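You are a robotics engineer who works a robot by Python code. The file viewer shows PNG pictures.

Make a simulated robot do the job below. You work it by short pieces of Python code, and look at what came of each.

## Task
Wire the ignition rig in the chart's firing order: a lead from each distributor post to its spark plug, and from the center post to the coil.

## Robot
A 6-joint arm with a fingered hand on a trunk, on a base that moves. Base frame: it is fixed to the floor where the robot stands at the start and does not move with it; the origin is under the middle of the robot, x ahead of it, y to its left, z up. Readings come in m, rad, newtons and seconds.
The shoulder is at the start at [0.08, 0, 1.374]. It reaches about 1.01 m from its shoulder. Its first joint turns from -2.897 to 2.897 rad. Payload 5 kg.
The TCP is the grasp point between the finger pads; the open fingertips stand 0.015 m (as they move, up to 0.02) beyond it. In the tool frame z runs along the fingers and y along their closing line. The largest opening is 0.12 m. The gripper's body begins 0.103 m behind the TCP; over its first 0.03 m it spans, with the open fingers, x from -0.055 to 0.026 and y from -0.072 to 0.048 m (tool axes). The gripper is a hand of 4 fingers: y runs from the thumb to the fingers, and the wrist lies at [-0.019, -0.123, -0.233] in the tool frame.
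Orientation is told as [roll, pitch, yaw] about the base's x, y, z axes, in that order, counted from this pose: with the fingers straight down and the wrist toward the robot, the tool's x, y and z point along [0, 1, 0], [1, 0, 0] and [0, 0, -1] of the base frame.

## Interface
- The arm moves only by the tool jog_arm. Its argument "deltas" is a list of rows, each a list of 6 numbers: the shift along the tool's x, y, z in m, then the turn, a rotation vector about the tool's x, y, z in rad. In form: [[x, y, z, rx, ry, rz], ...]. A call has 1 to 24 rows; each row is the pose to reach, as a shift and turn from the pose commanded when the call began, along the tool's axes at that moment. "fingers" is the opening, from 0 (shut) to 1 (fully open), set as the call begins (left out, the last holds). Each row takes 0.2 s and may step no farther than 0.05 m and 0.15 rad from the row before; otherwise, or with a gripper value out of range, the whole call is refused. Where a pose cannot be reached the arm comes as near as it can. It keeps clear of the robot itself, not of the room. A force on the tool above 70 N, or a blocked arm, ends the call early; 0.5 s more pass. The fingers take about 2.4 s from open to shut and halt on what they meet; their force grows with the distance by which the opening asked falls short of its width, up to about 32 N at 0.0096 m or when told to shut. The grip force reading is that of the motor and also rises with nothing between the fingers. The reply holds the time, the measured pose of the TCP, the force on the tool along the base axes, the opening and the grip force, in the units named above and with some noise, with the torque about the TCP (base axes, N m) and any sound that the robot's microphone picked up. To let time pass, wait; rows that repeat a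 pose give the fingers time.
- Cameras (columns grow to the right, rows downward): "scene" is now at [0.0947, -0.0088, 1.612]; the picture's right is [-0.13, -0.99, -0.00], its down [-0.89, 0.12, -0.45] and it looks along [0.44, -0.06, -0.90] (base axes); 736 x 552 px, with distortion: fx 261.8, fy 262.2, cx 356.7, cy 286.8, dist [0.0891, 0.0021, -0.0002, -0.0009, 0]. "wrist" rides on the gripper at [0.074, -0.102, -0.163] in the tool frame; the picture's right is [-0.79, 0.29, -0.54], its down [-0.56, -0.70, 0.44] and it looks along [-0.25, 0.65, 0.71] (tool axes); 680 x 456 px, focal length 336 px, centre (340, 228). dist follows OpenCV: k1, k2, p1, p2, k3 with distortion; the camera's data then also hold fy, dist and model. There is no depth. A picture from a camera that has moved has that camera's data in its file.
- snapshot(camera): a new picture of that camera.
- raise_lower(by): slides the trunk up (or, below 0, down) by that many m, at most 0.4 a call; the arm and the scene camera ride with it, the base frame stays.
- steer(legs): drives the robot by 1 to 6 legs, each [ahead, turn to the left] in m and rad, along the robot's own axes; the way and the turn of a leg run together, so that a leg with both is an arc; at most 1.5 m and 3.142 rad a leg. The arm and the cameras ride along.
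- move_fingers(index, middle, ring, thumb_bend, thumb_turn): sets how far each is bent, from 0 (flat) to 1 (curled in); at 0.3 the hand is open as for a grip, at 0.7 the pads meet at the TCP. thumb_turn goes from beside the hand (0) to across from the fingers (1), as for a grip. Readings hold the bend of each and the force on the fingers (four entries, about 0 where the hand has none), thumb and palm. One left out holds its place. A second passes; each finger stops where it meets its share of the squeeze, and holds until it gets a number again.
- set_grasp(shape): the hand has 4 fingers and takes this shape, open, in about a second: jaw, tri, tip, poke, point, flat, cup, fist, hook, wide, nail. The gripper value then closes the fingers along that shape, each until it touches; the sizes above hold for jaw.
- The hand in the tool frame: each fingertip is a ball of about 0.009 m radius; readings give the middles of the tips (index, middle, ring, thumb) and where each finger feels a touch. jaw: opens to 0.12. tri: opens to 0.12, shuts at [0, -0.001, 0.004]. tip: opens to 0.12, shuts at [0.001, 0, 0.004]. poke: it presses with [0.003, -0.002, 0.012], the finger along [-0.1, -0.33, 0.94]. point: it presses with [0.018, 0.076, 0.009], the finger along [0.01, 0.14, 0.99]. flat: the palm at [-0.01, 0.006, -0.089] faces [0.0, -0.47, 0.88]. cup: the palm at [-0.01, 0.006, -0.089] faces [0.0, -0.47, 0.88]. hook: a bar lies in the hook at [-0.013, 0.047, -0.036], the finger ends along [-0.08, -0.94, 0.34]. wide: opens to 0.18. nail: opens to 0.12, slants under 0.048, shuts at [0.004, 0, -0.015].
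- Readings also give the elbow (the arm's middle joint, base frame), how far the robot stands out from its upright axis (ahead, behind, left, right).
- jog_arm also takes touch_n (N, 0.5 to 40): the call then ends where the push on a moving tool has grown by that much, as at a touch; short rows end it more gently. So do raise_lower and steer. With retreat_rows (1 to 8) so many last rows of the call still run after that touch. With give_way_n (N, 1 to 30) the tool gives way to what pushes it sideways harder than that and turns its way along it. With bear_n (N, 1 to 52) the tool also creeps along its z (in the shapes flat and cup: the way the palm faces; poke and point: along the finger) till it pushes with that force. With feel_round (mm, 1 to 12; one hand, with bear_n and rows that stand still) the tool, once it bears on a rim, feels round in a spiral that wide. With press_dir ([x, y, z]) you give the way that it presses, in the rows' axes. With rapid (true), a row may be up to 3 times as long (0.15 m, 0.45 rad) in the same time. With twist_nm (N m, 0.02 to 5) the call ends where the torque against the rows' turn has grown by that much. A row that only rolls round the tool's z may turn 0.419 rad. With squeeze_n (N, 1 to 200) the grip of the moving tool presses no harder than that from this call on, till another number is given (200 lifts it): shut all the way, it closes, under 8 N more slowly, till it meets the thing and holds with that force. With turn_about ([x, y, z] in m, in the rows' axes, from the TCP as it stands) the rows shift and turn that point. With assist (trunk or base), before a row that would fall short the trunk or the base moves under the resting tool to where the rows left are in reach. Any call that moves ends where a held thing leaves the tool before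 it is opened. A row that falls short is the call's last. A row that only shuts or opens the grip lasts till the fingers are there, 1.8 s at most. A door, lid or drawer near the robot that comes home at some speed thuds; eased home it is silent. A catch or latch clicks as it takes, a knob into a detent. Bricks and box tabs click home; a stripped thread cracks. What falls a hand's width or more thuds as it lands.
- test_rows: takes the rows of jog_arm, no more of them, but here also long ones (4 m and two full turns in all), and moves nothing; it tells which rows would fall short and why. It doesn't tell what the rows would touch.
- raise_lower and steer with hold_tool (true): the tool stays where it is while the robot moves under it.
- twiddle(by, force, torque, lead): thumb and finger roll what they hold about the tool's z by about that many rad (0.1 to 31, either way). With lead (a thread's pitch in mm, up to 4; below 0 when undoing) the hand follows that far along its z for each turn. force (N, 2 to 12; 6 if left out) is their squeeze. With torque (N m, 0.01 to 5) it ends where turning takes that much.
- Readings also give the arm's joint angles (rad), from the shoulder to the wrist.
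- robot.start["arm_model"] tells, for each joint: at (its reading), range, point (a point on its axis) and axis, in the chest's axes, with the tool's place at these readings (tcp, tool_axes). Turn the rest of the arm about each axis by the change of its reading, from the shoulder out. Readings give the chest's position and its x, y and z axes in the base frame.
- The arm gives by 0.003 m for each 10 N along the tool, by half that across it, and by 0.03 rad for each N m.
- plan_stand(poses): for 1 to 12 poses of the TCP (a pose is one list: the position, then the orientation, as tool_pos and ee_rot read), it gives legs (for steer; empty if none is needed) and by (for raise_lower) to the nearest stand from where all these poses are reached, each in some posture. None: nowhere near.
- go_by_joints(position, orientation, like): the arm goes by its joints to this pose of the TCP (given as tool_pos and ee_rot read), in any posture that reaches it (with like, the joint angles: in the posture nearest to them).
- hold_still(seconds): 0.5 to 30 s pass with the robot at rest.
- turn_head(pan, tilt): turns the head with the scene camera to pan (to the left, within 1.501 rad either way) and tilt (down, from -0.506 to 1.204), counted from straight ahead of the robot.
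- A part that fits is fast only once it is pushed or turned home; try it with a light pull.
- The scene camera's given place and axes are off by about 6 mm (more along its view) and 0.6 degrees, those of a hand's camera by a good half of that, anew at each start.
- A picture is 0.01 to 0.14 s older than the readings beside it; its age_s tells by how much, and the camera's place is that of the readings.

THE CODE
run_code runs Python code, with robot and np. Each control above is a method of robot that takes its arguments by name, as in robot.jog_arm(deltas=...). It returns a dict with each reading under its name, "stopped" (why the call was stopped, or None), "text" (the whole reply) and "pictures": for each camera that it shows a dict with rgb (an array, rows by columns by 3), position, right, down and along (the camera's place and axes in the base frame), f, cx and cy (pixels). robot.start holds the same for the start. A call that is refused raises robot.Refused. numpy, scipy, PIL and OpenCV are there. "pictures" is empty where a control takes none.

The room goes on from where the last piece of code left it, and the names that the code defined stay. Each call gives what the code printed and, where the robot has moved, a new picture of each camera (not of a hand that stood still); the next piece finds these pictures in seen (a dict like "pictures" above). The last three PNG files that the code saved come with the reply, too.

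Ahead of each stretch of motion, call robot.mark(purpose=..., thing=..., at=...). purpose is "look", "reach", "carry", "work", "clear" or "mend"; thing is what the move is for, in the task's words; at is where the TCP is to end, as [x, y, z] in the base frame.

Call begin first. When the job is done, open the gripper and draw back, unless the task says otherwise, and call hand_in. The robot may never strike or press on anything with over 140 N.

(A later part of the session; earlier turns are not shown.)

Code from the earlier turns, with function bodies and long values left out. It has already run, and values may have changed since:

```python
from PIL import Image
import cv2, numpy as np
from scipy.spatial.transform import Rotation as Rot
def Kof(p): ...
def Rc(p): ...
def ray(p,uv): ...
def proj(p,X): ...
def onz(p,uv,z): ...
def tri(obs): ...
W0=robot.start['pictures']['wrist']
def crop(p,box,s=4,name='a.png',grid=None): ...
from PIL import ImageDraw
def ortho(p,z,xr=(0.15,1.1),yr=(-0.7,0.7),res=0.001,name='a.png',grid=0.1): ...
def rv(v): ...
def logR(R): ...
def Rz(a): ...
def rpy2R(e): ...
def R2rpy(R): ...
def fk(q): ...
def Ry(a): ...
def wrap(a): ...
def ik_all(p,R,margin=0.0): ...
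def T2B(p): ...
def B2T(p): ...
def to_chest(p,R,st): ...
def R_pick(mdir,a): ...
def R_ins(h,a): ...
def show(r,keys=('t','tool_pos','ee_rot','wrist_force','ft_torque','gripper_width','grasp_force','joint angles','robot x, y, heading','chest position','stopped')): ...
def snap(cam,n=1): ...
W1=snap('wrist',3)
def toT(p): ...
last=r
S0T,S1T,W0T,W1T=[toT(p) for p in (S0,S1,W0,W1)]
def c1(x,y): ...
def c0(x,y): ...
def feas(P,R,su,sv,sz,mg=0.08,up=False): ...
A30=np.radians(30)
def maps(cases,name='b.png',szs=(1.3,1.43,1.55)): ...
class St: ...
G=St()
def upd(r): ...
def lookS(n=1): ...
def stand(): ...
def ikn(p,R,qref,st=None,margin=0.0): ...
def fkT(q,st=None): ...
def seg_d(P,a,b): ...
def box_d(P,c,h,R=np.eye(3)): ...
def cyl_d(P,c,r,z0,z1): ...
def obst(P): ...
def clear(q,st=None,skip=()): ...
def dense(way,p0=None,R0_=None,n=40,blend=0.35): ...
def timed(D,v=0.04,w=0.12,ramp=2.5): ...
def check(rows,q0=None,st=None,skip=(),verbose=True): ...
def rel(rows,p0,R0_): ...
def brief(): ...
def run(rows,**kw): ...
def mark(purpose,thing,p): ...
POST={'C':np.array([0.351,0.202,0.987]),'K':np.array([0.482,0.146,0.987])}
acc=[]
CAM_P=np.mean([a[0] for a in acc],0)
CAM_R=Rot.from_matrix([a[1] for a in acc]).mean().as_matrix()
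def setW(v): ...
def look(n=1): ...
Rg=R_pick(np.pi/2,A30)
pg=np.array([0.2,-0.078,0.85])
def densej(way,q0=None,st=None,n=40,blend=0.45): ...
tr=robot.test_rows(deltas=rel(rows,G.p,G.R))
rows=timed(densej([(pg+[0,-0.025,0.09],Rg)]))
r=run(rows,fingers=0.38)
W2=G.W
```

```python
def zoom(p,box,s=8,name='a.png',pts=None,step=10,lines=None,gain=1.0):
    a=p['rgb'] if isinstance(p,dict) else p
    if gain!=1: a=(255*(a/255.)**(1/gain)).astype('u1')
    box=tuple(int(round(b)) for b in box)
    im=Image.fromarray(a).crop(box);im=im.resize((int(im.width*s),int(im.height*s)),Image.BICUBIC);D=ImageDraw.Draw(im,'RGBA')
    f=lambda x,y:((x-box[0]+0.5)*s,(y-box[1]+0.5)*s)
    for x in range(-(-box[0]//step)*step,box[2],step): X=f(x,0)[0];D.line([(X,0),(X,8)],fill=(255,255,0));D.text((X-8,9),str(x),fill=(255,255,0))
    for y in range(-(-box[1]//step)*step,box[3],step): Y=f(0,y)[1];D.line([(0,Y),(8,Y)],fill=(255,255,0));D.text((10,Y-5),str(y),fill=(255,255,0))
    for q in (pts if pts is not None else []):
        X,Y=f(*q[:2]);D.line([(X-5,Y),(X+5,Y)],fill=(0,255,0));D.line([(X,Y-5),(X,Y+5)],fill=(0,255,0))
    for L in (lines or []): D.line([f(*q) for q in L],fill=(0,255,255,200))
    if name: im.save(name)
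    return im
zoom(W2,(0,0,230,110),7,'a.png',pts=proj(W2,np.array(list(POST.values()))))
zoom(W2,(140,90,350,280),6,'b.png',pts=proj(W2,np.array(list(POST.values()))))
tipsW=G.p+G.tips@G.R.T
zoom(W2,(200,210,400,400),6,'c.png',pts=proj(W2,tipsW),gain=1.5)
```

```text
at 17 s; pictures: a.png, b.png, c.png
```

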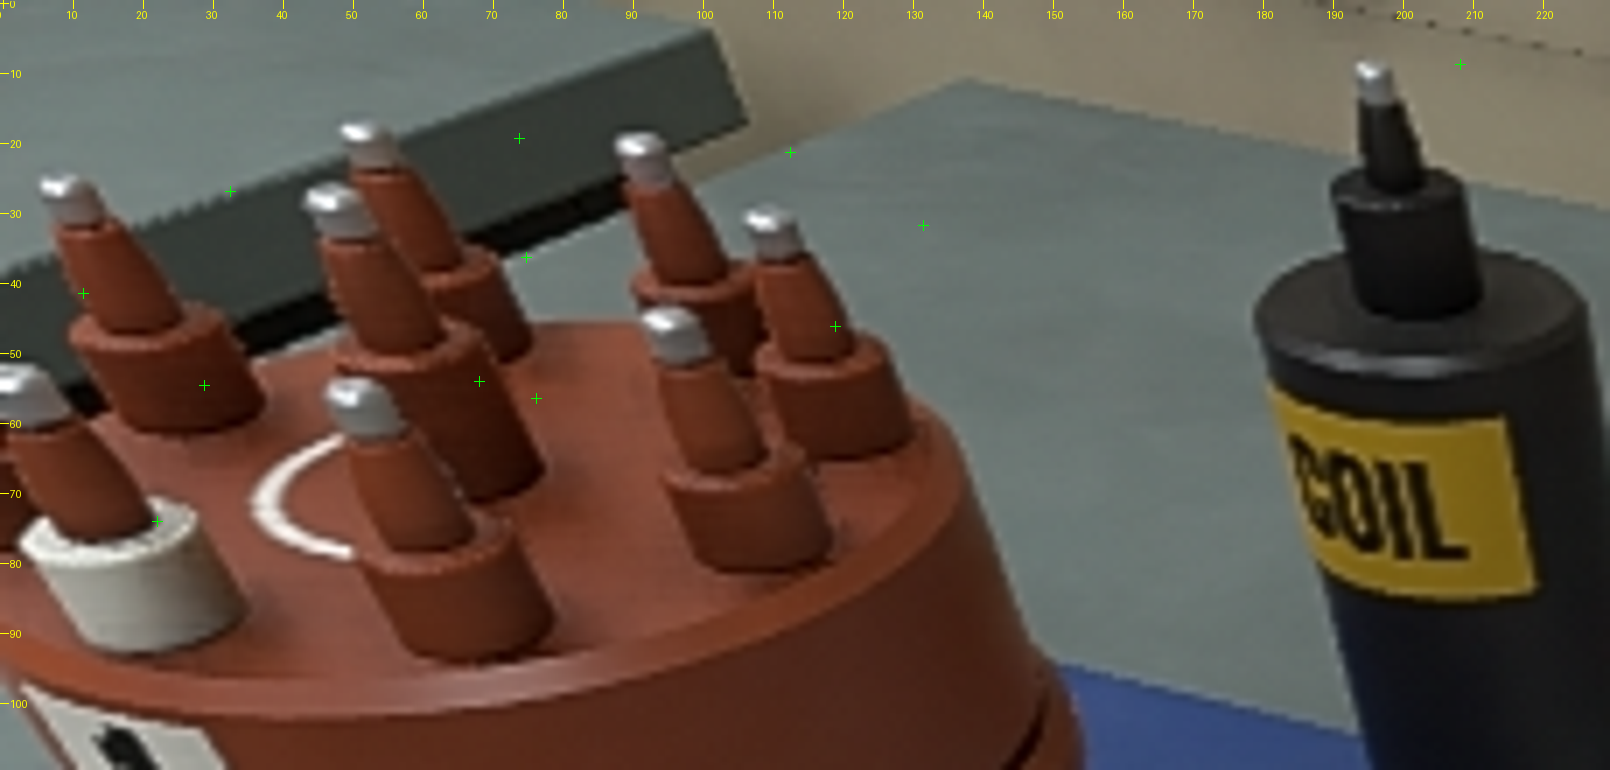

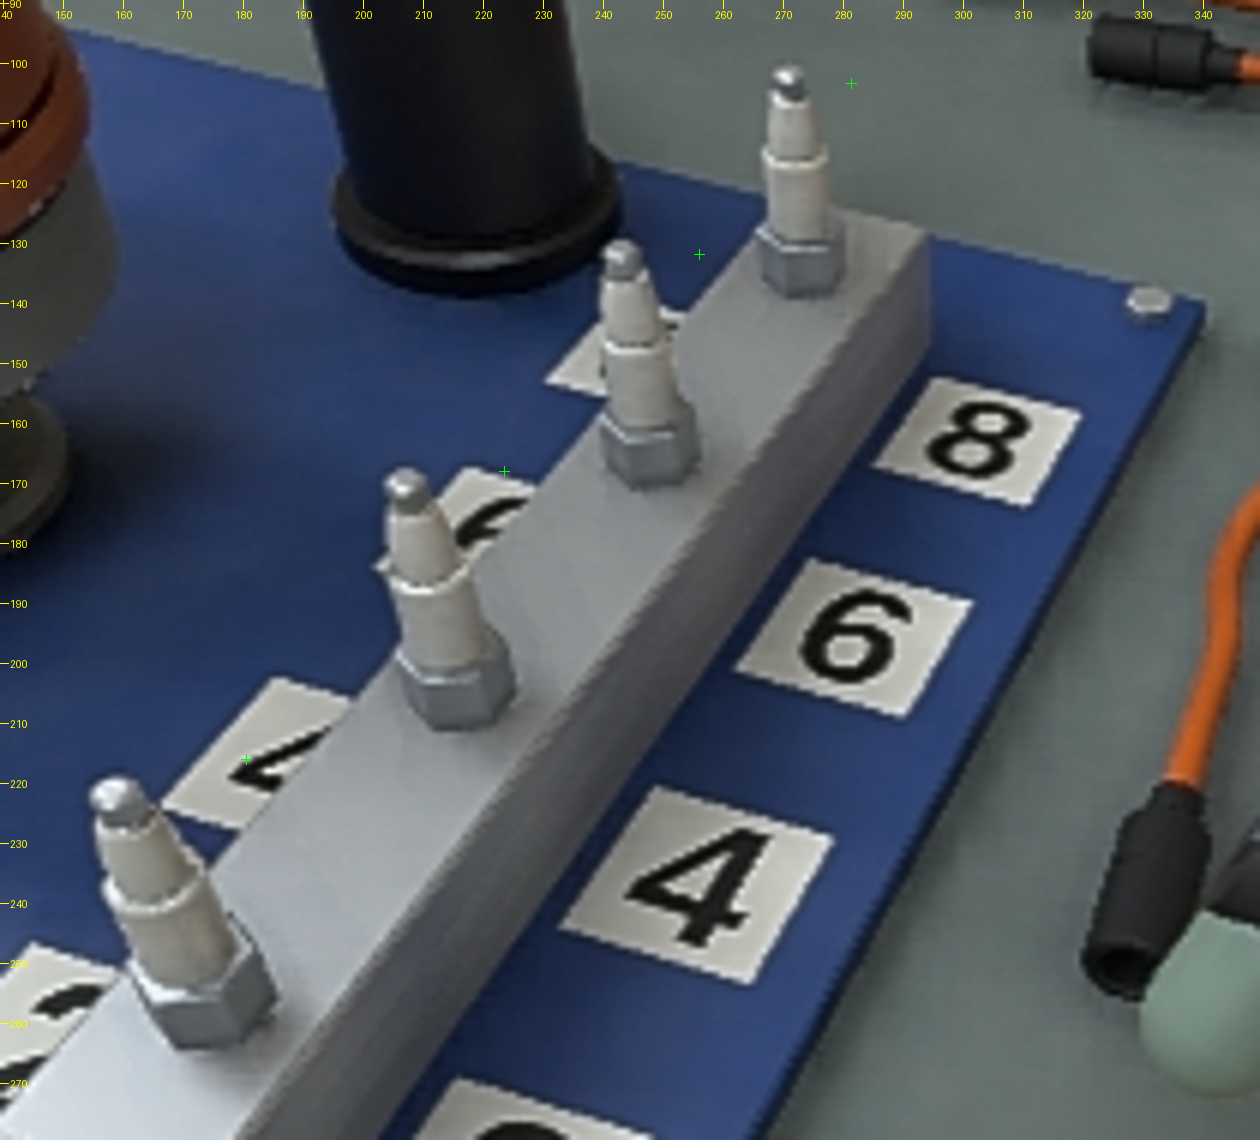

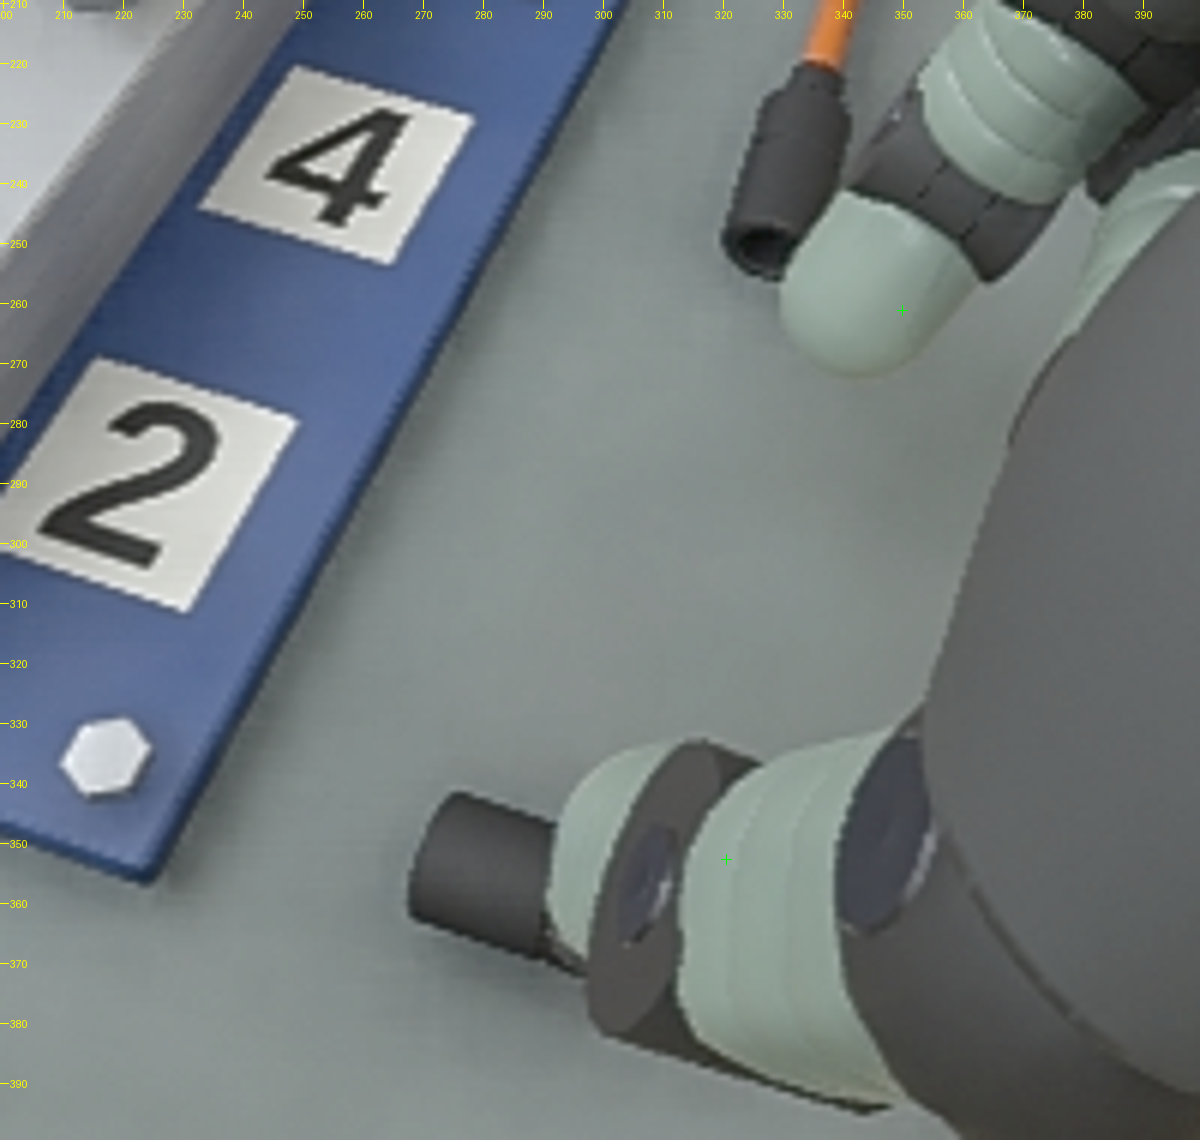

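```python
from scipy.optimize import least_squares
from scipy.ndimage import map_coordinates, gaussian_filter
CAL={'w':np.zeros(6),'s':np.zeros(6)}
SOFF={}   # per stand: du,dv,dyaw
def kind(p): return 's' if 'dist' in p else 'w'
def cal(p,c=None,so=None):
    c=CAL[kind(p)] if c is None else c
    R=Rc(p);pos=p['position']+R@c[:3];R=R@rv(c[3:])
    so=SOFF.get(p.get('sid'),None) if so is None else so
    if so is not None:
        o=np.array([0.35,0.2,0]);Rs=Rz(so[2]);pos=Rs@(pos-o)+o+[so[0],so[1],0];R=Rs@R
    q=dict(p);q['position']=pos;q['right'],q['down'],q['along']=R.T;return q
IM={'S0':S0T,'S1':S1T,'W0':W0T,'W1':W1T,'W2':W2}
IM['S0']['sid']=IM['W0']['sid']=0
for k in('S1','W1','W2'): IM[k]['sid']=1
OB=[]
def ob(im,d,sig=0.4):
    for k,uv in d.items(): OB.append((im,k,np.array(uv,float),sig))
ob('W2',dict(D0=(2.5,54),D7=(50.3,55.8),D6=(95.3,45.6),D5=(109.5,31.3),D4=(90.7,20.5),D3=(51.5,18.8),D2=(8.5,26.5),C=(47,27.8),K=(195.3,9.8),P8=(270.8,102.2),P6=(243,131.2),P4=(206.7,169.8),P2=(158.5,221.8),bBR=(331,139.3),bFR=(217,335.3)),0.5)
ob('S1',{k:c1(*v) for k,v in dict(K=(848,272),D4=(681,428),D3=(596,446),D5=(757,459),D6=(779,525),D7=(731,590),D1=(564,579),C=(659,509),P7=(375,412),P8=(1076,463),bBL=(324,405),bBR=(1204,471),bFL=(122,984),bFR=(1175,1073)).items()},0.5)
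ob('S0',{k:c0(*v) for k,v in dict(K=(458,555),D5=(448,707),D4=(390,707),D2=(317,803),D1=(348,849),C=(391,772),P7=(181,744),P5=(187,843),bBL=(149,721),bBR=(721,541)).items()},0.6)
ob('W2',{'8R0':(295.5,152.3),'8R1':(319.8,158.3),'8R2':(310.3,174),'8R3':(284.7,167.2),'6R0':(274.5,182.5),'6R1':(301.7,189.7),'6R2':(290.2,209.2),'6R3':(261.7,201),'4R0':(248.8,220.3),'4R1':(278.5,229),'4R2':(264.8,253.7),'4R3':(232.3,244),'2R0':(215.7,269),'2R1':(249.2,279.5),'2R2':(230.7,311.7)})
for k in ('8R0','8R1','8R2','8R3','6R0','6R2','4R0','4R2','2R0','2R1','2R2'):
    uv=[o[2] for o in OB if o[1]==k][0]
    c=CAL['w'].copy();c[0]=0.005
    print(k,onz(cal(W2,c),uv,0.846))
zoom(W1T,(150,230,330,400),6,'a.png');zoom(S1T,(240,235,400,345),9,'b.png');zoom(W0T,(0,240,260,456),5,'c.png')
```

```text
8R0 [0.4482 0.0226 0.846 ]
8R1 [ 0.4485 -0.0119  0.846 ]
8R2 [ 0.413  -0.0116  0.846 ]
8R3 [0.4133 0.0232 0.846 ]
6R0 [0.3813 0.0228 0.846 ]
6R2 [ 0.3461 -0.0124  0.846 ]
4R0 [0.3142 0.0224 0.846 ]
4R2 [ 0.279  -0.0131  0.846 ]
2R0 [0.2465 0.022  0.846 ]
2R1 [ 0.2466 -0.0127  0.846 ]
2R2 [ 0.2117 -0.0131  0.846 ]
at 17 s; pictures: a.png, b.png, c.png
```

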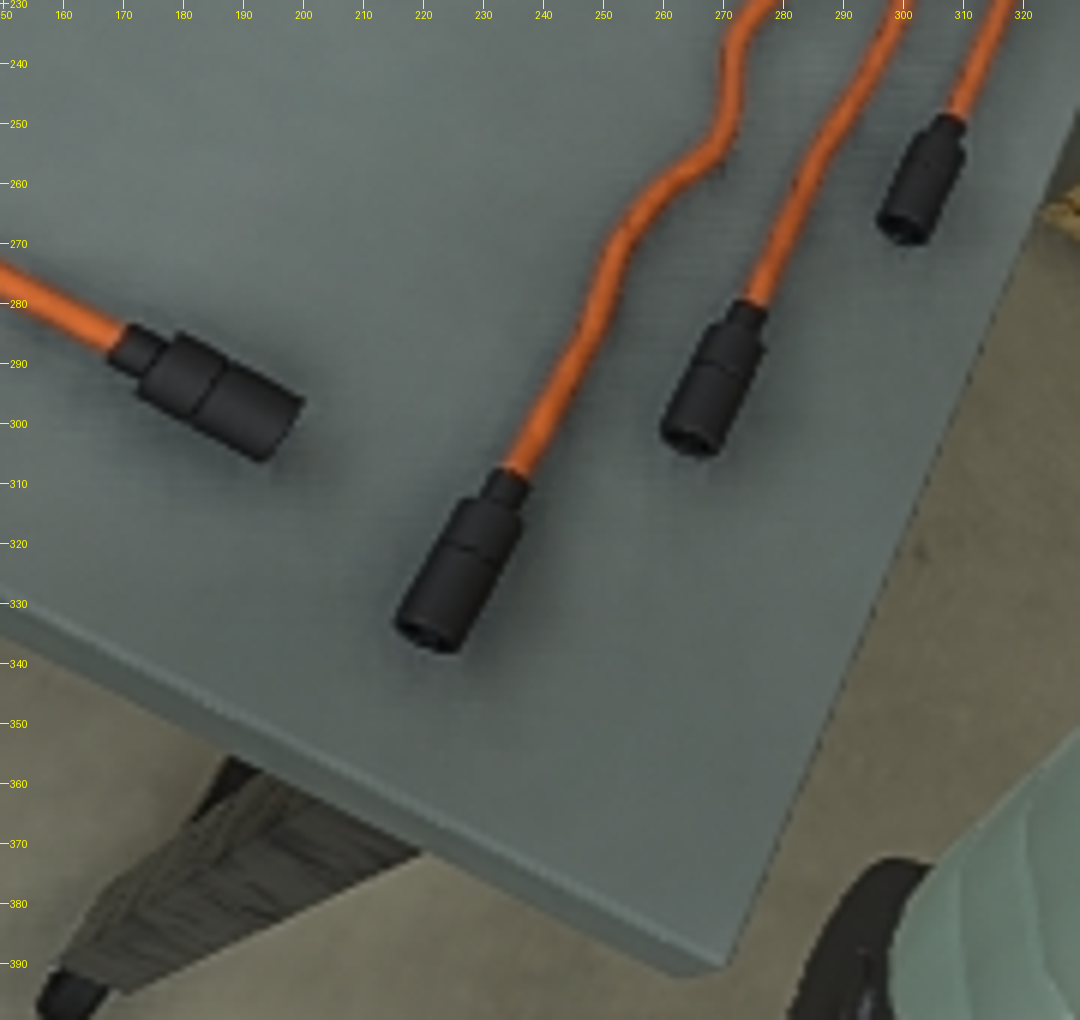

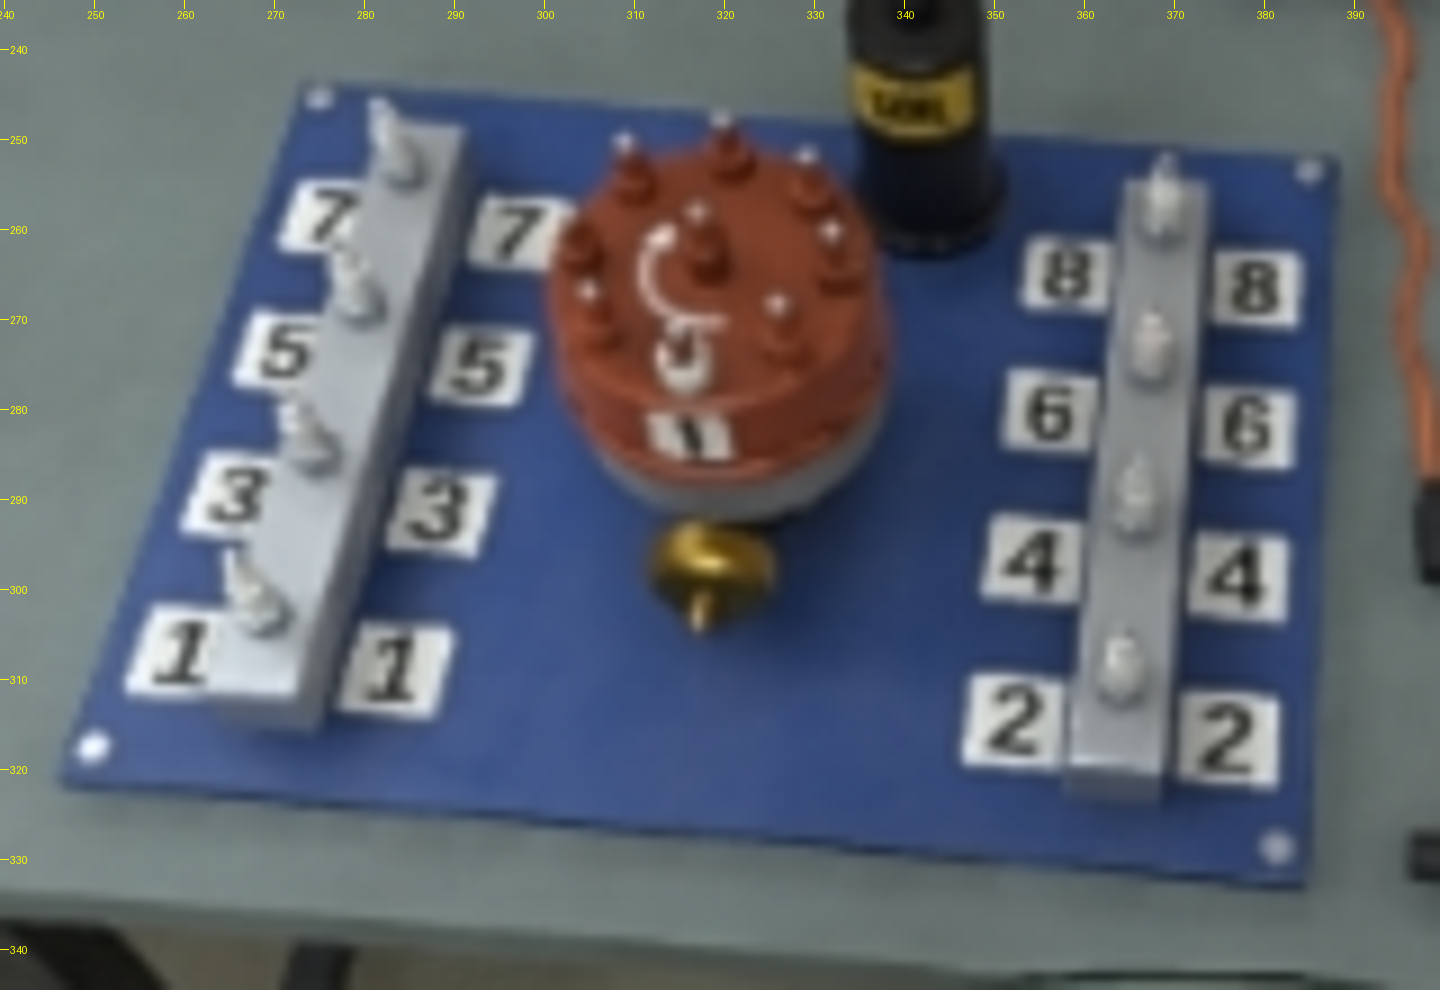

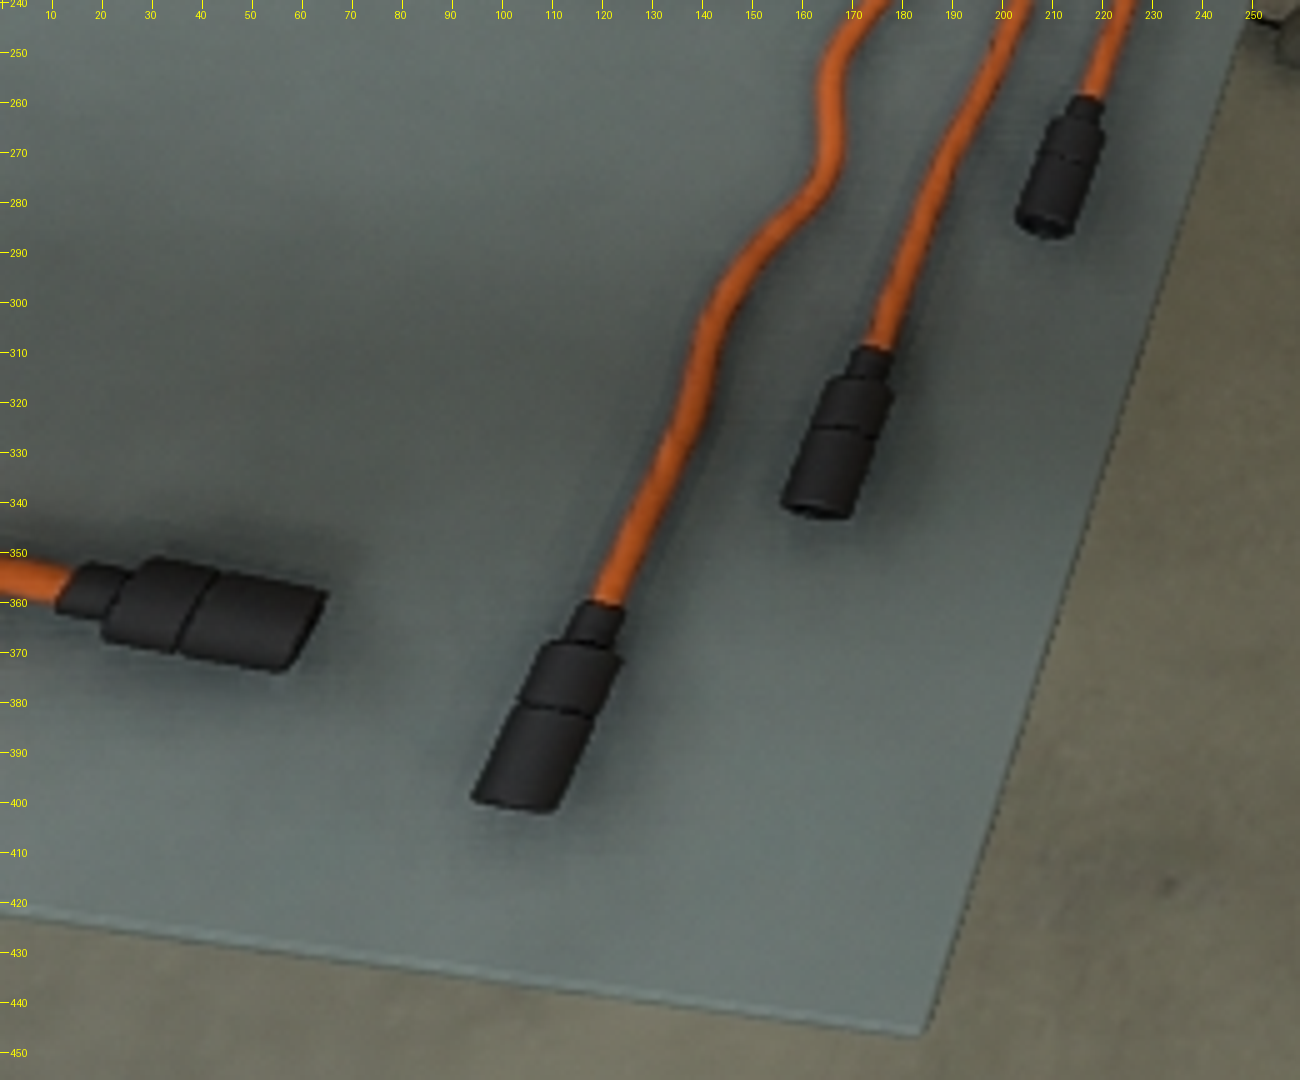

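```python
ob('S1',{'8R0':(374.7,262.2),'8R1':(384.2,262.7),'8R2':(383.8,270.8),'8R3':(374,270),'6R0':(373.8,277),'6R1':(383.5,277.8),'6R2':(383.2,286.7),'6R3':(373.2,286),'4R0':(372.5,293.5),'4R1':(382.7,294.2),'4R2':(382.2,303.7),'4R3':(371.5,302.7),'2R0':(371,311),'2R1':(381.6,311.6),'2R2':(381.2,322),'2R3':(370.3,321.3),
 '1R0':(279.5,303.6),'1R1':(290,304.2),'1R2':(287.8,314.4),'1R3':(276.8,313.7),'5R0':(289.3,270.8),'5R1':(299,271.4),'5R2':(297,279.7),'5R3':(287.2,279),'1L0':(256.6,301.8),'1L3':(253.3,311.6),'2L0':(347.5,309.3),'2L3':(346.3,319.7),'8L0':(353.8,260.8),'8L3':(352.8,268.8),'7L0':(273,254.4),'7L3':(270.3,262.3),'P1':(264.8,295.3),'P3':(271.2,277.6)},0.5)
ob('W0',dict(n6=(13,356.5),n7=(121,360),n8=(173.7,309.3),n9=(217.2,259.2),tc=(184.5,446)),1.0)
ob('W1',dict(n6=(169.3,286),n7=(235.3,308.5),n8=(275.3,280.5),n9=(308.5,249.3),tc=(270,390.3)),1.0)
TIPOB=[(G.tips[0].copy(),(342.5,259.5),1.0),(G.tips[3].copy(),(308.5,351),2.0)]
RN=['u0','v0','yaw','zl','hw','du','zp','lo','lu','ls','cu','cv','rr','ph','zd','zc','ku','kv','zk','bu','bv','bo','zb']
RP=dict(u0=0.35,v0=0.2,yaw=0,zl=0.846,hw=0.155,du=0.068,zp=0.909,lo=0.04,lu=-0.018,ls=0.0175,cu=0,cv=0,rr=0.047,ph=0,zd=0.98,zc=0.987,ku=0.13,kv=-0.055,zk=0.987,bu=0.155,bv=0.215,bo=0.0,zb=0.849)
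def rigpts(a):
    P={}
    for n in range(1,9):
        u=((n-1)//2-1.5)*a['du'];v=a['hw']*(1 if n%2 else -1);P['P%d'%n]=(u,v,a['zp'])
        for s,sg in (('L',1),('R',-1)):
            for j,(x,y) in enumerate(((1,1),(1,-1),(-1,-1),(-1,1))): P['%d%s%d'%(n,s,j)]=(u+a['lu']+x*a['ls'],v+sg*a['lo']+y*a['ls'],a['zl'])
    P['C']=(a['cu'],a['cv'],a['zc']);P['K']=(a['ku'],a['kv'],a['zk'])
    for i in range(8): t=i*np.pi/4+a['ph'];P['D%d'%i]=(a['cu']-a['rr']*np.cos(t),a['cv']+a['rr']*np.sin(t),a['zd'])
    for k,(x,y) in dict(bBL=(1,1),bBR=(1,-1),bFL=(-1,1),bFR=(-1,-1)).items(): P[k]=(a['bo']+x*a['bu'],y*a['bv'],a['zb'])
    R=Rz(a['yaw']);o=np.array([a['u0'],a['v0'],0]);A=np.array(list(P.values()))@R.T+o
    return dict(zip(P.keys(),A))
FREE={}
def ba(verbose=True):
    global RP,RIG
    rk=rigpts(RP);fn=sorted({o[1] for o in OB if o[1] not in rk})
    for k in fn:
        if k not in FREE: FREE[k]=tri([(cal(IM[o[0]]),o[2]) for o in OB if o[1]==k])[0]
    sids=sorted({IM[o[0]]['sid'] for o in OB}-{1})
    x0=np.r_[CAL['w'],CAL['s'],[RP[k] for k in RN],np.ravel([SOFF.get(s,np.zeros(3)) for s in sids]),np.ravel([FREE[k] for k in fn])]
    ims=sorted({o[0] for o in OB});grp={i:[o for o in OB if o[0]==i] for i in ims}
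    def un(x):
        a=dict(zip(RN,x[12:12+len(RN)]));j=12+len(RN);so={s:x[j+3*i:j+3*i+3] for i,s in enumerate(sids)};so[1]=np.zeros(3);j+=3*len(sids)
        return {'w':x[:6],'s':x[6:12]},a,so,{k:x[j+3*i:j+3*i+3] for i,k in enumerate(fn)}
    def res(x,det=False):
        c,a,so,fr=un(x);P=rigpts(a);P.update(fr);out=[];D={}
        for i in ims:
            p=cal(IM[i],c[kind(IM[i])],so[IM[i]['sid']]);g=grp[i]
            e=proj(p,np.array([P[o[1]] for o in g]))-np.array([o[2] for o in g]);D[i]=(g,e);out.append((e/np.array([o[3] for o in g])[:,None]).ravel())
        pc=cal(dict(position=CAM_P,right=CAM_R[:,0],down=CAM_R[:,1],along=CAM_R[:,2],f=335.6,cx=340.,cy=228.),c['w'])
        et=[(proj(pc,t)[0]-uv)/s for t,uv,s in TIPOB];out+=et
        if det: return D,et
        out+=[c['w']/np.array([.004]*3+[.006]*3),c['s']/np.array([.006,.006,.009]+[.01]*3)]+[so[s]/np.array([.004,.004,.005]) for s in sids]
        return np.concatenate(out)
    s=least_squares(res,x0,loss='soft_l1',f_scale=1.5,x_scale=0.001)
    c,a,so,fr=un(s.x);CAL.update(c);RP=a;SOFF.update(so);FREE.update(fr);RIG=rigpts(RP)
    for k in POST: POST[k]=RIG[k]
    sd=np.sqrt(np.diag(np.linalg.pinv(s.jac.T@s.jac)))
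    if verbose:
        print('w',CAL['w'],'sd',sd[:6]);print('s',CAL['s'],'sd',sd[6:12]);print({k:(round(float(RP[k]),4),round(float(e),4)) for k,e in zip(RN,sd[12:])});print(SOFF,FREE)
        D,et=res(s.x,True)
        for i,(g,e) in D.items(): print(i,len(g),'rms %.2f'%np.sqrt((e**2).mean()),[(o[1],x.round(1)) for o,x in zip(g,e) if np.linalg.norm(x)>1.5])
        print('tips',et)
ba()
```

```text
w [ 0.0045  0.0016  0.0016  0.0006  0.0033 -0.0002] sd [0.001  0.001  0.003  0.0029 0.0041 0.0042]
s [ 0.0047  0.0005 -0.0103 -0.011  -0.0061  0.0013] sd [0.004  0.0034 0.0067 0.0039 0.0043 0.0046]
{'u0': (0.3361, 0.0043), 'v0': (0.2033, 0.0046), 'yaw': (0.0027, 0.0051), 'zl': (0.8365, 0.0054), 'hw': (0.1558, 0.002), 'du': (0.0691, 0.001), 'zp': (0.9138, 0.0043), 'lo': (0.0398, 0.0006), 'lu': (0.0002, 0.0006), 'ls': (0.018, 0.0003), 'cu': (0.0008, 0.001), 'cv': (0.0002, 0.001), 'rr': (0.0453, 0.0006), 'ph': (-0.0021, 0.0041), 'zd': (0.9888, 0.0035), 'zc': (0.9951, 0.0035), 'ku': (0.1372, 0.0025), 'kv': (-0.0537, 0.0015), 'zk': (0.985, 0.0037), 'bu': (0.1558, 0.0023), 'bv': (0.2153, 0.0029), 'bo': (0.0097, 0.0009), 'zb': (0.8405, 0.0053)}
{0: array([-0.0004,  0.0005,  0.    ]), 1: array([0., 0., 0.])} {'n6': array([ 0.1985, -0.4947,  0.8333]), 'n7': array([ 0.2181, -0.592 ,  0.8314]), 'n8': array([ 0.292 , -0.6254,  0.8369]), 'n9': array([ 0.3874, -0.6564,  0.8324]), 'tc': array([ 0.1423, -0.6995,  0.8185])}
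S0 10 rms 0.28 []
S1 48 rms 0.24 []
W0 5 rms 0.17 []
W1 5 rms 0.21 []
W2 30 rms 0.18 []
tips [array([-0.3515, -0.0548]), array([1.2216, 0.1258])]
at 17 s; pictures: none, as the robot has not moved
```

```python
BD=dict(r=0.009,L=0.034,rn=0.0055,Ln=0.043,r2=0.009)
def frame(m):
    m=m/np.linalg.norm(m);a=np.cross(m,[0.3,0.5,0.81]);a/=np.linalg.norm(a);return m,a,np.cross(m,a)
def cyl_outline(p,M,m,s0,s1,r0,r1,ends=(1,1),ns=10,na=9):
    "3D points on the outline of a cone stump along -m from the mouth M, with a point inside for each"
    m,a,b=frame(m);C=p['position'];w=C-M;w=w-m*(w@m);d=np.linalg.norm(w);e1=w/d;e2=np.cross(m,e1)
    t=np.arccos(min(1,r0/d));P=[];N=[]
    for sg in (1,-1):
        n=np.cos(t)*e1+sg*np.sin(t)*e2
        for k in np.linspace(0.06,0.94,ns): P.append(M-m*(s0+(s1-s0)*k)+n*(r0+(r1-r0)*k));N.append(m)
    for e,s,r,sg in ((ends[0],s0,r0,1),(ends[1],s1,r1,-1)):
        if not e: continue
        c=M-m*s;facing=sg*((C-c)@m)>0
        for k in np.linspace(0.2,0.8,na):
            an=(t+k*(2*np.pi-2*t)) if facing else (-t+2*t*k)
            P.append(c+r*(np.cos(an)*e1+np.sin(an)*e2));N.append(-np.sin(an)*e1+np.cos(an)*e2)
    return np.array(P),np.array(N),M-m*(s0+s1)/2
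def boot_outline(p,M,m,bd=None):
    bd=bd or BD
    A=cyl_outline(p,M,m,0,bd['L'],bd['r'],bd['r2'],(1,0),ns=14);B=cyl_outline(p,M,m,bd['L']+0.003,bd['Ln'],bd['rn'],bd['rn'],(0,1),ns=3,na=3)
    U=[];Nn=[]
    for P,T,c in (A,B):
        u=proj(p,P);t=proj(p,P+T*1e-4)-u;n=np.stack([t[:,1],-t[:,0]],1);n/=np.linalg.norm(n,axis=1)[:,None]+1e-12
        n*=np.sign(((u-proj(p,c))*n).sum(1))[:,None];U.append(u);Nn.append(n)
    return np.concatenate(U),np.concatenate(Nn)
def edges(img,U,N,rng,dark=80,ming=3.0,sign=1):
    ts=np.arange(-rng-1.5,rng+1.51,0.25);X=U[:,None,:]+ts[None,:,None]*N[:,None,:];Tn=np.stack([-N[:,1],N[:,0]],1)[:,None,:]
    I=np.mean([map_coordinates(img,[(X+k*Tn)[...,1],(X+k*Tn)[...,0]],order=1,mode='nearest') for k in (-0.6,0,0.6)],0)
    g=np.zeros_like(I);g[:,2:-2]=sign*(I[:,4:]-I[:,:-4]);ins=np.roll(I,6,1)
    sc=g*(ins<dark)*np.exp(-0.5*(ts/(rng*0.9))**2);sc[:,:6]=0;sc[:,-6:]=0
    j=sc.argmax(1);i=np.arange(len(U));ok=(g[i,j]>ming)&(sc[i,j]>0)
    off=np.zeros(len(U))
    for a in i[ok]:
        sl=slice(max(j[a]-4,0),j[a]+5);w=np.maximum(g[a,sl],0)**2;off[a]=(w*ts[sl]).sum()/w.sum()
    ok&=(U[:,0]>2)&(U[:,1]>2)&(U[:,0]<img.shape[1]-3)&(U[:,1]<img.shape[0]-3)
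    return U+off[:,None]*N,ok
def vimg(p): return gaussian_filter(p['rgb'].max(2).astype(float),0.5)
def fit_outline(ps,model,x0,sig,masks=None,rngs=(5,3,2,1.5),dark=80):
    x=np.array(x0,float);x0=x.copy();sig=np.array(sig,float);imgs=[vimg(p) for p in ps]
    for rng in rngs:
        dat=[]
        for k,(p,img) in enumerate(zip(ps,imgs)):
            U,N=model(p,x);E,ok=edges(img,U,N,rng,dark)
            if masks and masks[k] is not None: ok&=masks[k](U)
            dat.append((E,N,ok))
        def res(y): return np.concatenate([(((model(p,y)[0]-E)*N).sum(1)[ok])/0.4 for p,(E,N,ok) in zip(ps,dat)]+[(y-x0)/sig])
        s=least_squares(res,x,loss='soft_l1',x_scale=sig);x=s.x
    n=sum(d[2].sum() for d in dat)
    return x,np.sqrt(np.diag(np.linalg.inv(s.jac.T@s.jac))),dat,(int(n),round(float(np.sqrt(np.mean(s.fun[:n]**2))*0.4),2) if n else None)
def hd(a): return np.array([np.cos(a),np.sin(a),0])
def mdl(p,x): return boot_outline(p,np.array([x[0],x[1],x[3]]),hd(x[2]),dict(r=x[4],r2=x[5],L=x[6],rn=x[7],Ln=x[8]))
ps=[cal(IM['W0']),cal(IM['W1']),cal(IM['S1'])]
for n,a in (('n6',-np.pi/2),('n7',np.pi)):
    M=FREE[n]+hd(a)*0.043
    x,sd,dat,q=fit_outline(ps,mdl,[M[0],M[1],a,M[2],0.009,0.009,0.034,0.0055,0.043],[.005,.005,.2,.004,.002,.002,.003,.002,.004]);print(x,sd,q)
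zoom(ps[0],(80,340,140,410),10,'a.png',pts=mdl(ps[0],x)[0],gain=1.6)
```

```text
[ 0.1989 -0.5387 -1.5558  0.8323  0.0089  0.0089  0.034   0.0055  0.0434] [0.0001 0.0001 0.005  0.0004 0.0001 0.0001 0.003  0.0001 0.0002] (135, 0.44)
[ 0.173  -0.5925  3.1578  0.8333  0.0088  0.0089  0.034   0.0055  0.0434] [0.0001 0.0001 0.0049 0.0003 0.0001 0.0001 0.003  0.0001 0.0003] (138, 0.21)
at 17 s; pictures: a.png
```

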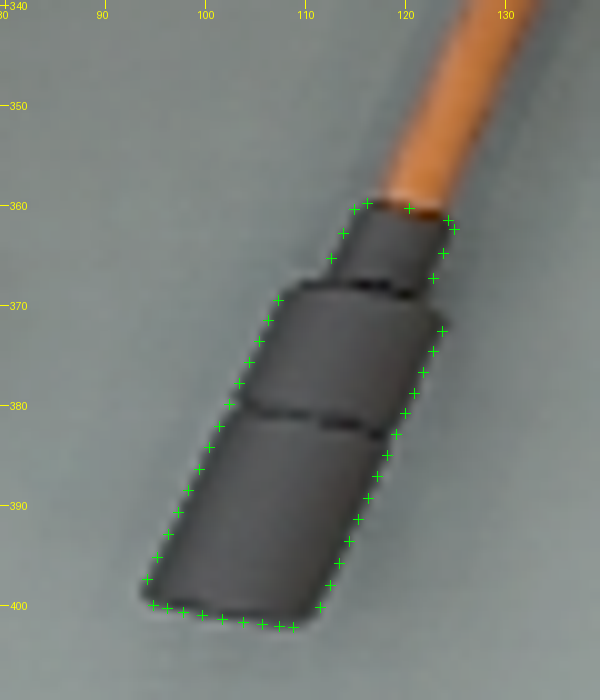

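```python
BD=dict(r=0.0089,L=0.034,rn=0.0055,Ln=0.043,r2=0.0089)
G.sid=1
def fit_flat(ps,M,a,z,masks=None,zs=0.0003,rngs=(6,4,2,1.5),name='a.png'):
    f=lambda p,x: boot_outline(p,np.array([x[0],x[1],x[3]]),hd(x[2]))
    x,sd,dat,q=fit_outline(ps,f,[M[0],M[1],a,z],[.01,.01,.3,zs],masks,rngs)
    print('boot',x,'deg %.1f'%np.degrees(x[2]),'sd',sd,q)
    if name:
        U=f(ps[0],x)[0];c=U.mean(0);zoom(ps[0],(c[0]-50,c[1]-40,c[0]+50,c[1]+40),7,name,pts=U[dat[0][2]],lines=[proj(ps[0],np.array([[x[0],x[1],x[3]],np.array([x[0],x[1],x[3]])-0.07*hd(x[2])]))],gain=1.5)
    return np.array([x[0],x[1],x[3]]),x[2]
p=cal(W2);M=onz(p,(272,352),0.838);print(M)
M,a=fit_flat([p,cal(IM['S1'])],M,np.pi/2,0.838,masks=[lambda U:U[:,0]<289,None],zs=0.005)
Rg=R_pick(np.pi/2,A30)
def tipmid(): return (G.tips[0]+G.tips[3])/2
def grasp_pose(M,a,lean=A30,s=0.025,tm=np.array([0,0,0.0043])):
    R=R_pick(a,lean);return M-hd(a)*s-R@tm,R
pg,Rg=grasp_pose(M,np.pi/2);print(pg)
rows=timed(dense([(pg+[0,-0.004,0.028],Rg)]),v=0.025);check(rows)
run(rows);look(2);W3=G.W;W3['sid']=1;IM['W3']=W3
p=cal(W3);zoom(p,(200,210,400,400),5,'b.png',pts=np.r_[proj(p,G.p+G.tips@G.R.T),boot_outline(p,M,hd(a))[0]],gain=1.5)
```

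```text
[ 0.1932 -0.0606  0.838 ]
boot [ 0.1943 -0.0596  1.5811  0.8351] deg 90.6 sd [0.0004 0.0002 0.0127 0.001 ] (68, 0.19)
[ 0.1943 -0.0867  0.8389]
rows 6 clear (0.032, 'curl', 'table', 5) joint margin 0.21 max step 0.04 end q [ 0.81 -0.05  2.01  0.8  -1.72 -0.41]
t 18.2 p [ 0.1946 -0.0892  0.8688] F [-0.2  0.6 -0.5] w 0.0453 grip 0.0 stop None {}
at 18 s; pictures: scene, wrist, a.png, b.png
```

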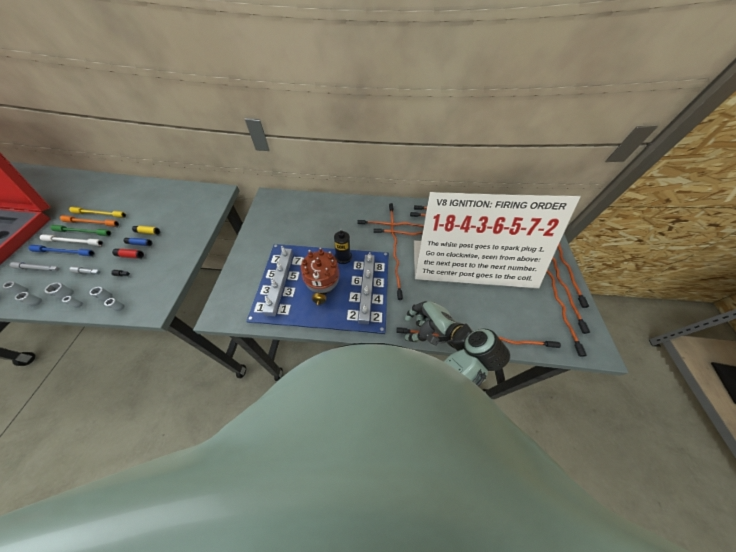

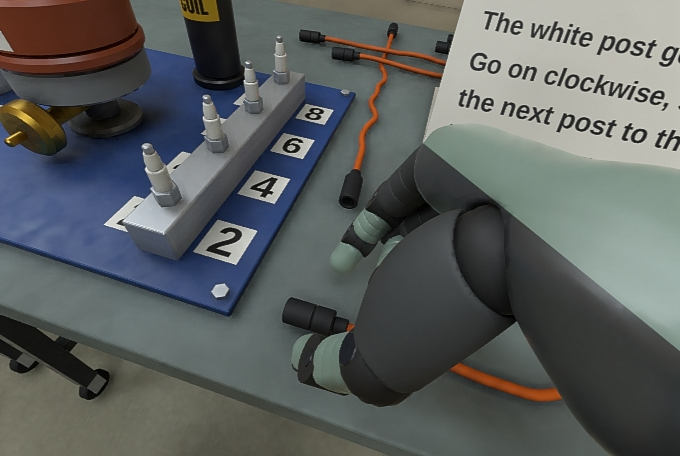

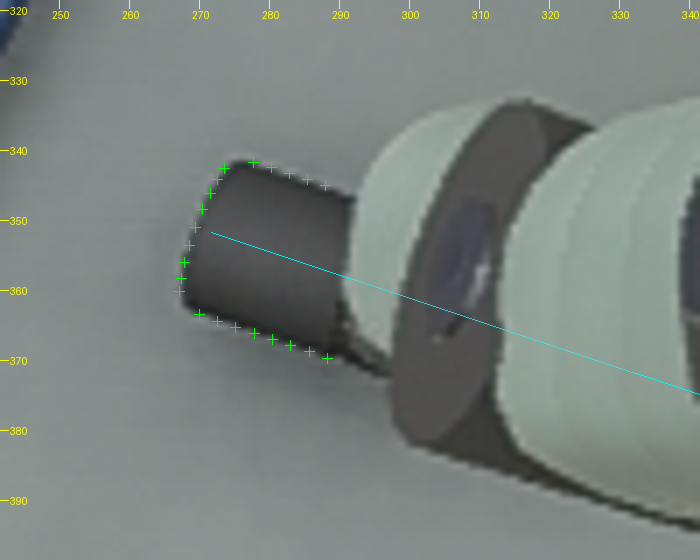

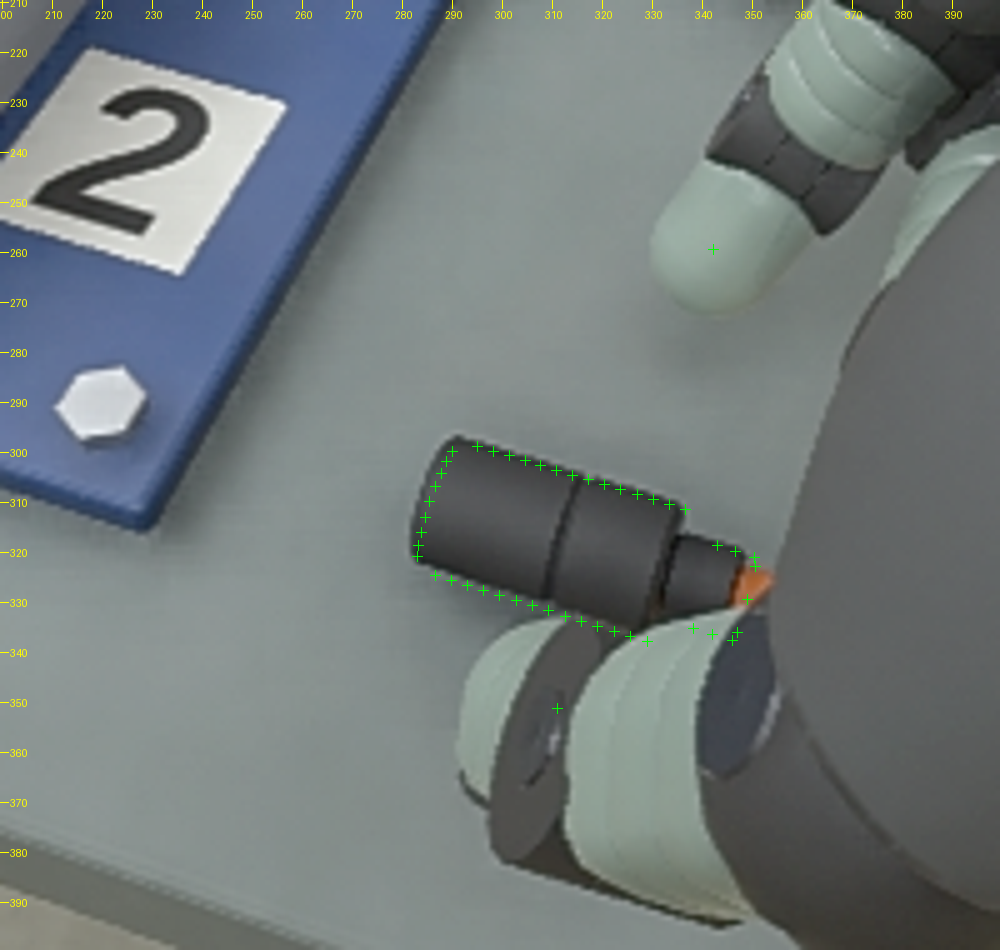

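```python
def find_labels(p,rng0=4,minpx=9):
    pc=cal(p);img=gaussian_filter(p['rgb'][...,0].astype(float),0.5);rgb=p['rgb'].astype(float);out={}
    for n in range(1,9):
        for s in 'LR':
            X=np.array([RIG['%d%s%d'%(n,s,j)] for j in range(4)])
            if ((X-pc['position'])@pc['along']).min()<0.05: continue
            q=proj(pc,X)
            if np.abs(q-[340,228]).max()>500: continue
            lines=None
            for rng in (rng0,1.5):
                lines=[];c=q.mean(0)
                for j in range(4):
                    a,b=q[j],q[(j+1)%4];L=np.linalg.norm(b-a);t=(b-a)/L;nn=np.array([t[1],-t[0]]);nn*=np.sign((a-c)@nn)
                    U=a+np.linspace(0.12,0.88,12)[:,None]*(b-a);N=np.tile(nn,(12,1))
                    E,ok=edges(-img,U,N,rng,dark=-80,ming=12)
                    o=np.array([map_coordinates(rgb[...,k],[(E+2.2*N)[:,1],(E+2.2*N)[:,0]],order=1,mode='nearest') for k in range(3)]).T
                    ok&=(o[:,2]>1.3*o[:,0]+5)
                    if ok.sum()<8 or L<minpx: lines.append(None);continue
                    P=E[ok];m=P.mean(0);d=np.linalg.svd(P-m)[2][0];e=np.abs((P-m)@np.array([d[1],-d[0]]))
                    lines.append((m,d) if e.max()<0.45 and abs(d@t)>0.99 else None)
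                got={}
                for j in range(4):
                    A,B=lines[j-1],lines[j]
                    if A is None or B is None: continue
                    k=np.linalg.solve(np.array([A[1],-B[1]]).T,B[0]-A[0]);got[j]=A[0]+k[0]*A[1]
                if not got: break
                sh=np.mean([got[j]-q[j] for j in got],0);q=np.array([got.get(j,q[j]+sh) for j in range(4)])
            for j,uv in got.items(): out['%d%s%d'%(n,s,j)]=uv
    return out
def add_img(name,p,**kw):
    global OB
    p.setdefault('sid',G.sid);IM[name]=p;d=find_labels(p,**kw);OB=[o for o in OB if not(o[0]==name and o[1][0].isdigit())];ob(name,d,0.25);print(name,len(d),'label corners',sorted({k[:2] for k in d}));return d
add_img('W2',W2);add_img('W3',W3)
ob('W3',dict(bFR=(219.7,290.3)))
ba()
p=cal(W3)
M,a=fit_flat([p,cal(W2)],M,np.pi/2,0.836,masks=[lambda U:(U[:,0]<345)&(U[:,1]<331),lambda U:U[:,0]<289],zs=0.005)
zoom(p,(100,20,380,200),5,'b.png',pts=proj(p,np.array(list(RIG.values()))))
```

```text
W2 17 label corners ['2R', '3R', '4R', '6R', '8R']
W3 17 label corners ['2L', '2R', '4R', '6R', '8R']
w [ 0.0061  0.0012  0.0015 -0.0008 -0.002   0.0132] sd [0.001  0.0008 0.0029 0.0016 0.0041 0.0047]
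s [ 0.0066 -0.0076 -0.0075 -0.0191 -0.0067  0.0103] sd [0.0039 0.0035 0.0034 0.0038 0.0045 0.0055]
{'u0': (0.3369, 0.0029), 'v0': (0.2014, 0.0012), 'yaw': (-0.0071, 0.0062), 'zl': (0.8403, 0.0027), 'hw': (0.1553, 0.0005), 'du': (0.068, 0.0002), 'zp': (0.9164, 0.0027), 'lo': (0.0393, 0.0002), 'lu': (-0.001, 0.0004), 'ls': (0.0178, 0.0001), 'cu': (0.0007, 0.0008), 'cv': (-0.0014, 0.001), 'rr': (0.0452, 0.0003), 'ph': (-0.0054, 0.004), 'zd': (0.9927, 0.0026), 'zc': (0.999, 0.0026), 'ku': (0.1363, 0.0017), 'kv': (-0.0546, 0.0012), 'zk': (0.9878, 0.0027), 'bu': (0.1539, 0.0007), 'bv': (0.2143, 0.0008), 'bo': (0.0086, 0.0009), 'zb': (0.8439, 0.0028)}
{0: array([-0.0043,  0.0002,  0.0014]), 1: array([0., 0., 0.])} {'n6': array([ 0.1974, -0.4914,  0.8386]), 'n7': array([ 0.2165, -0.5882,  0.8346]), 'n8': array([ 0.2901, -0.6221,  0.8389]), 'n9': array([ 0.3858, -0.6539,  0.8327]), 'tc': array([ 0.1404, -0.6945,  0.8202])}
S0 10 rms 0.30 []
S1 48 rms 0.27 []
W0 5 rms 0.20 []
W1 5 rms 0.24 []
W2 32 rms 0.32 []
W3 18 rms 0.22 []
tips [array([-0.4878, -0.0905]), array([1.5127, 0.2951])]
boot [ 0.1933 -0.0587  1.5665  0.8391] deg 89.8 sd [0.0003 0.0002 0.0072 0.0007] (54, 0.43)
at 18 s; pictures: a.png, b.png
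```

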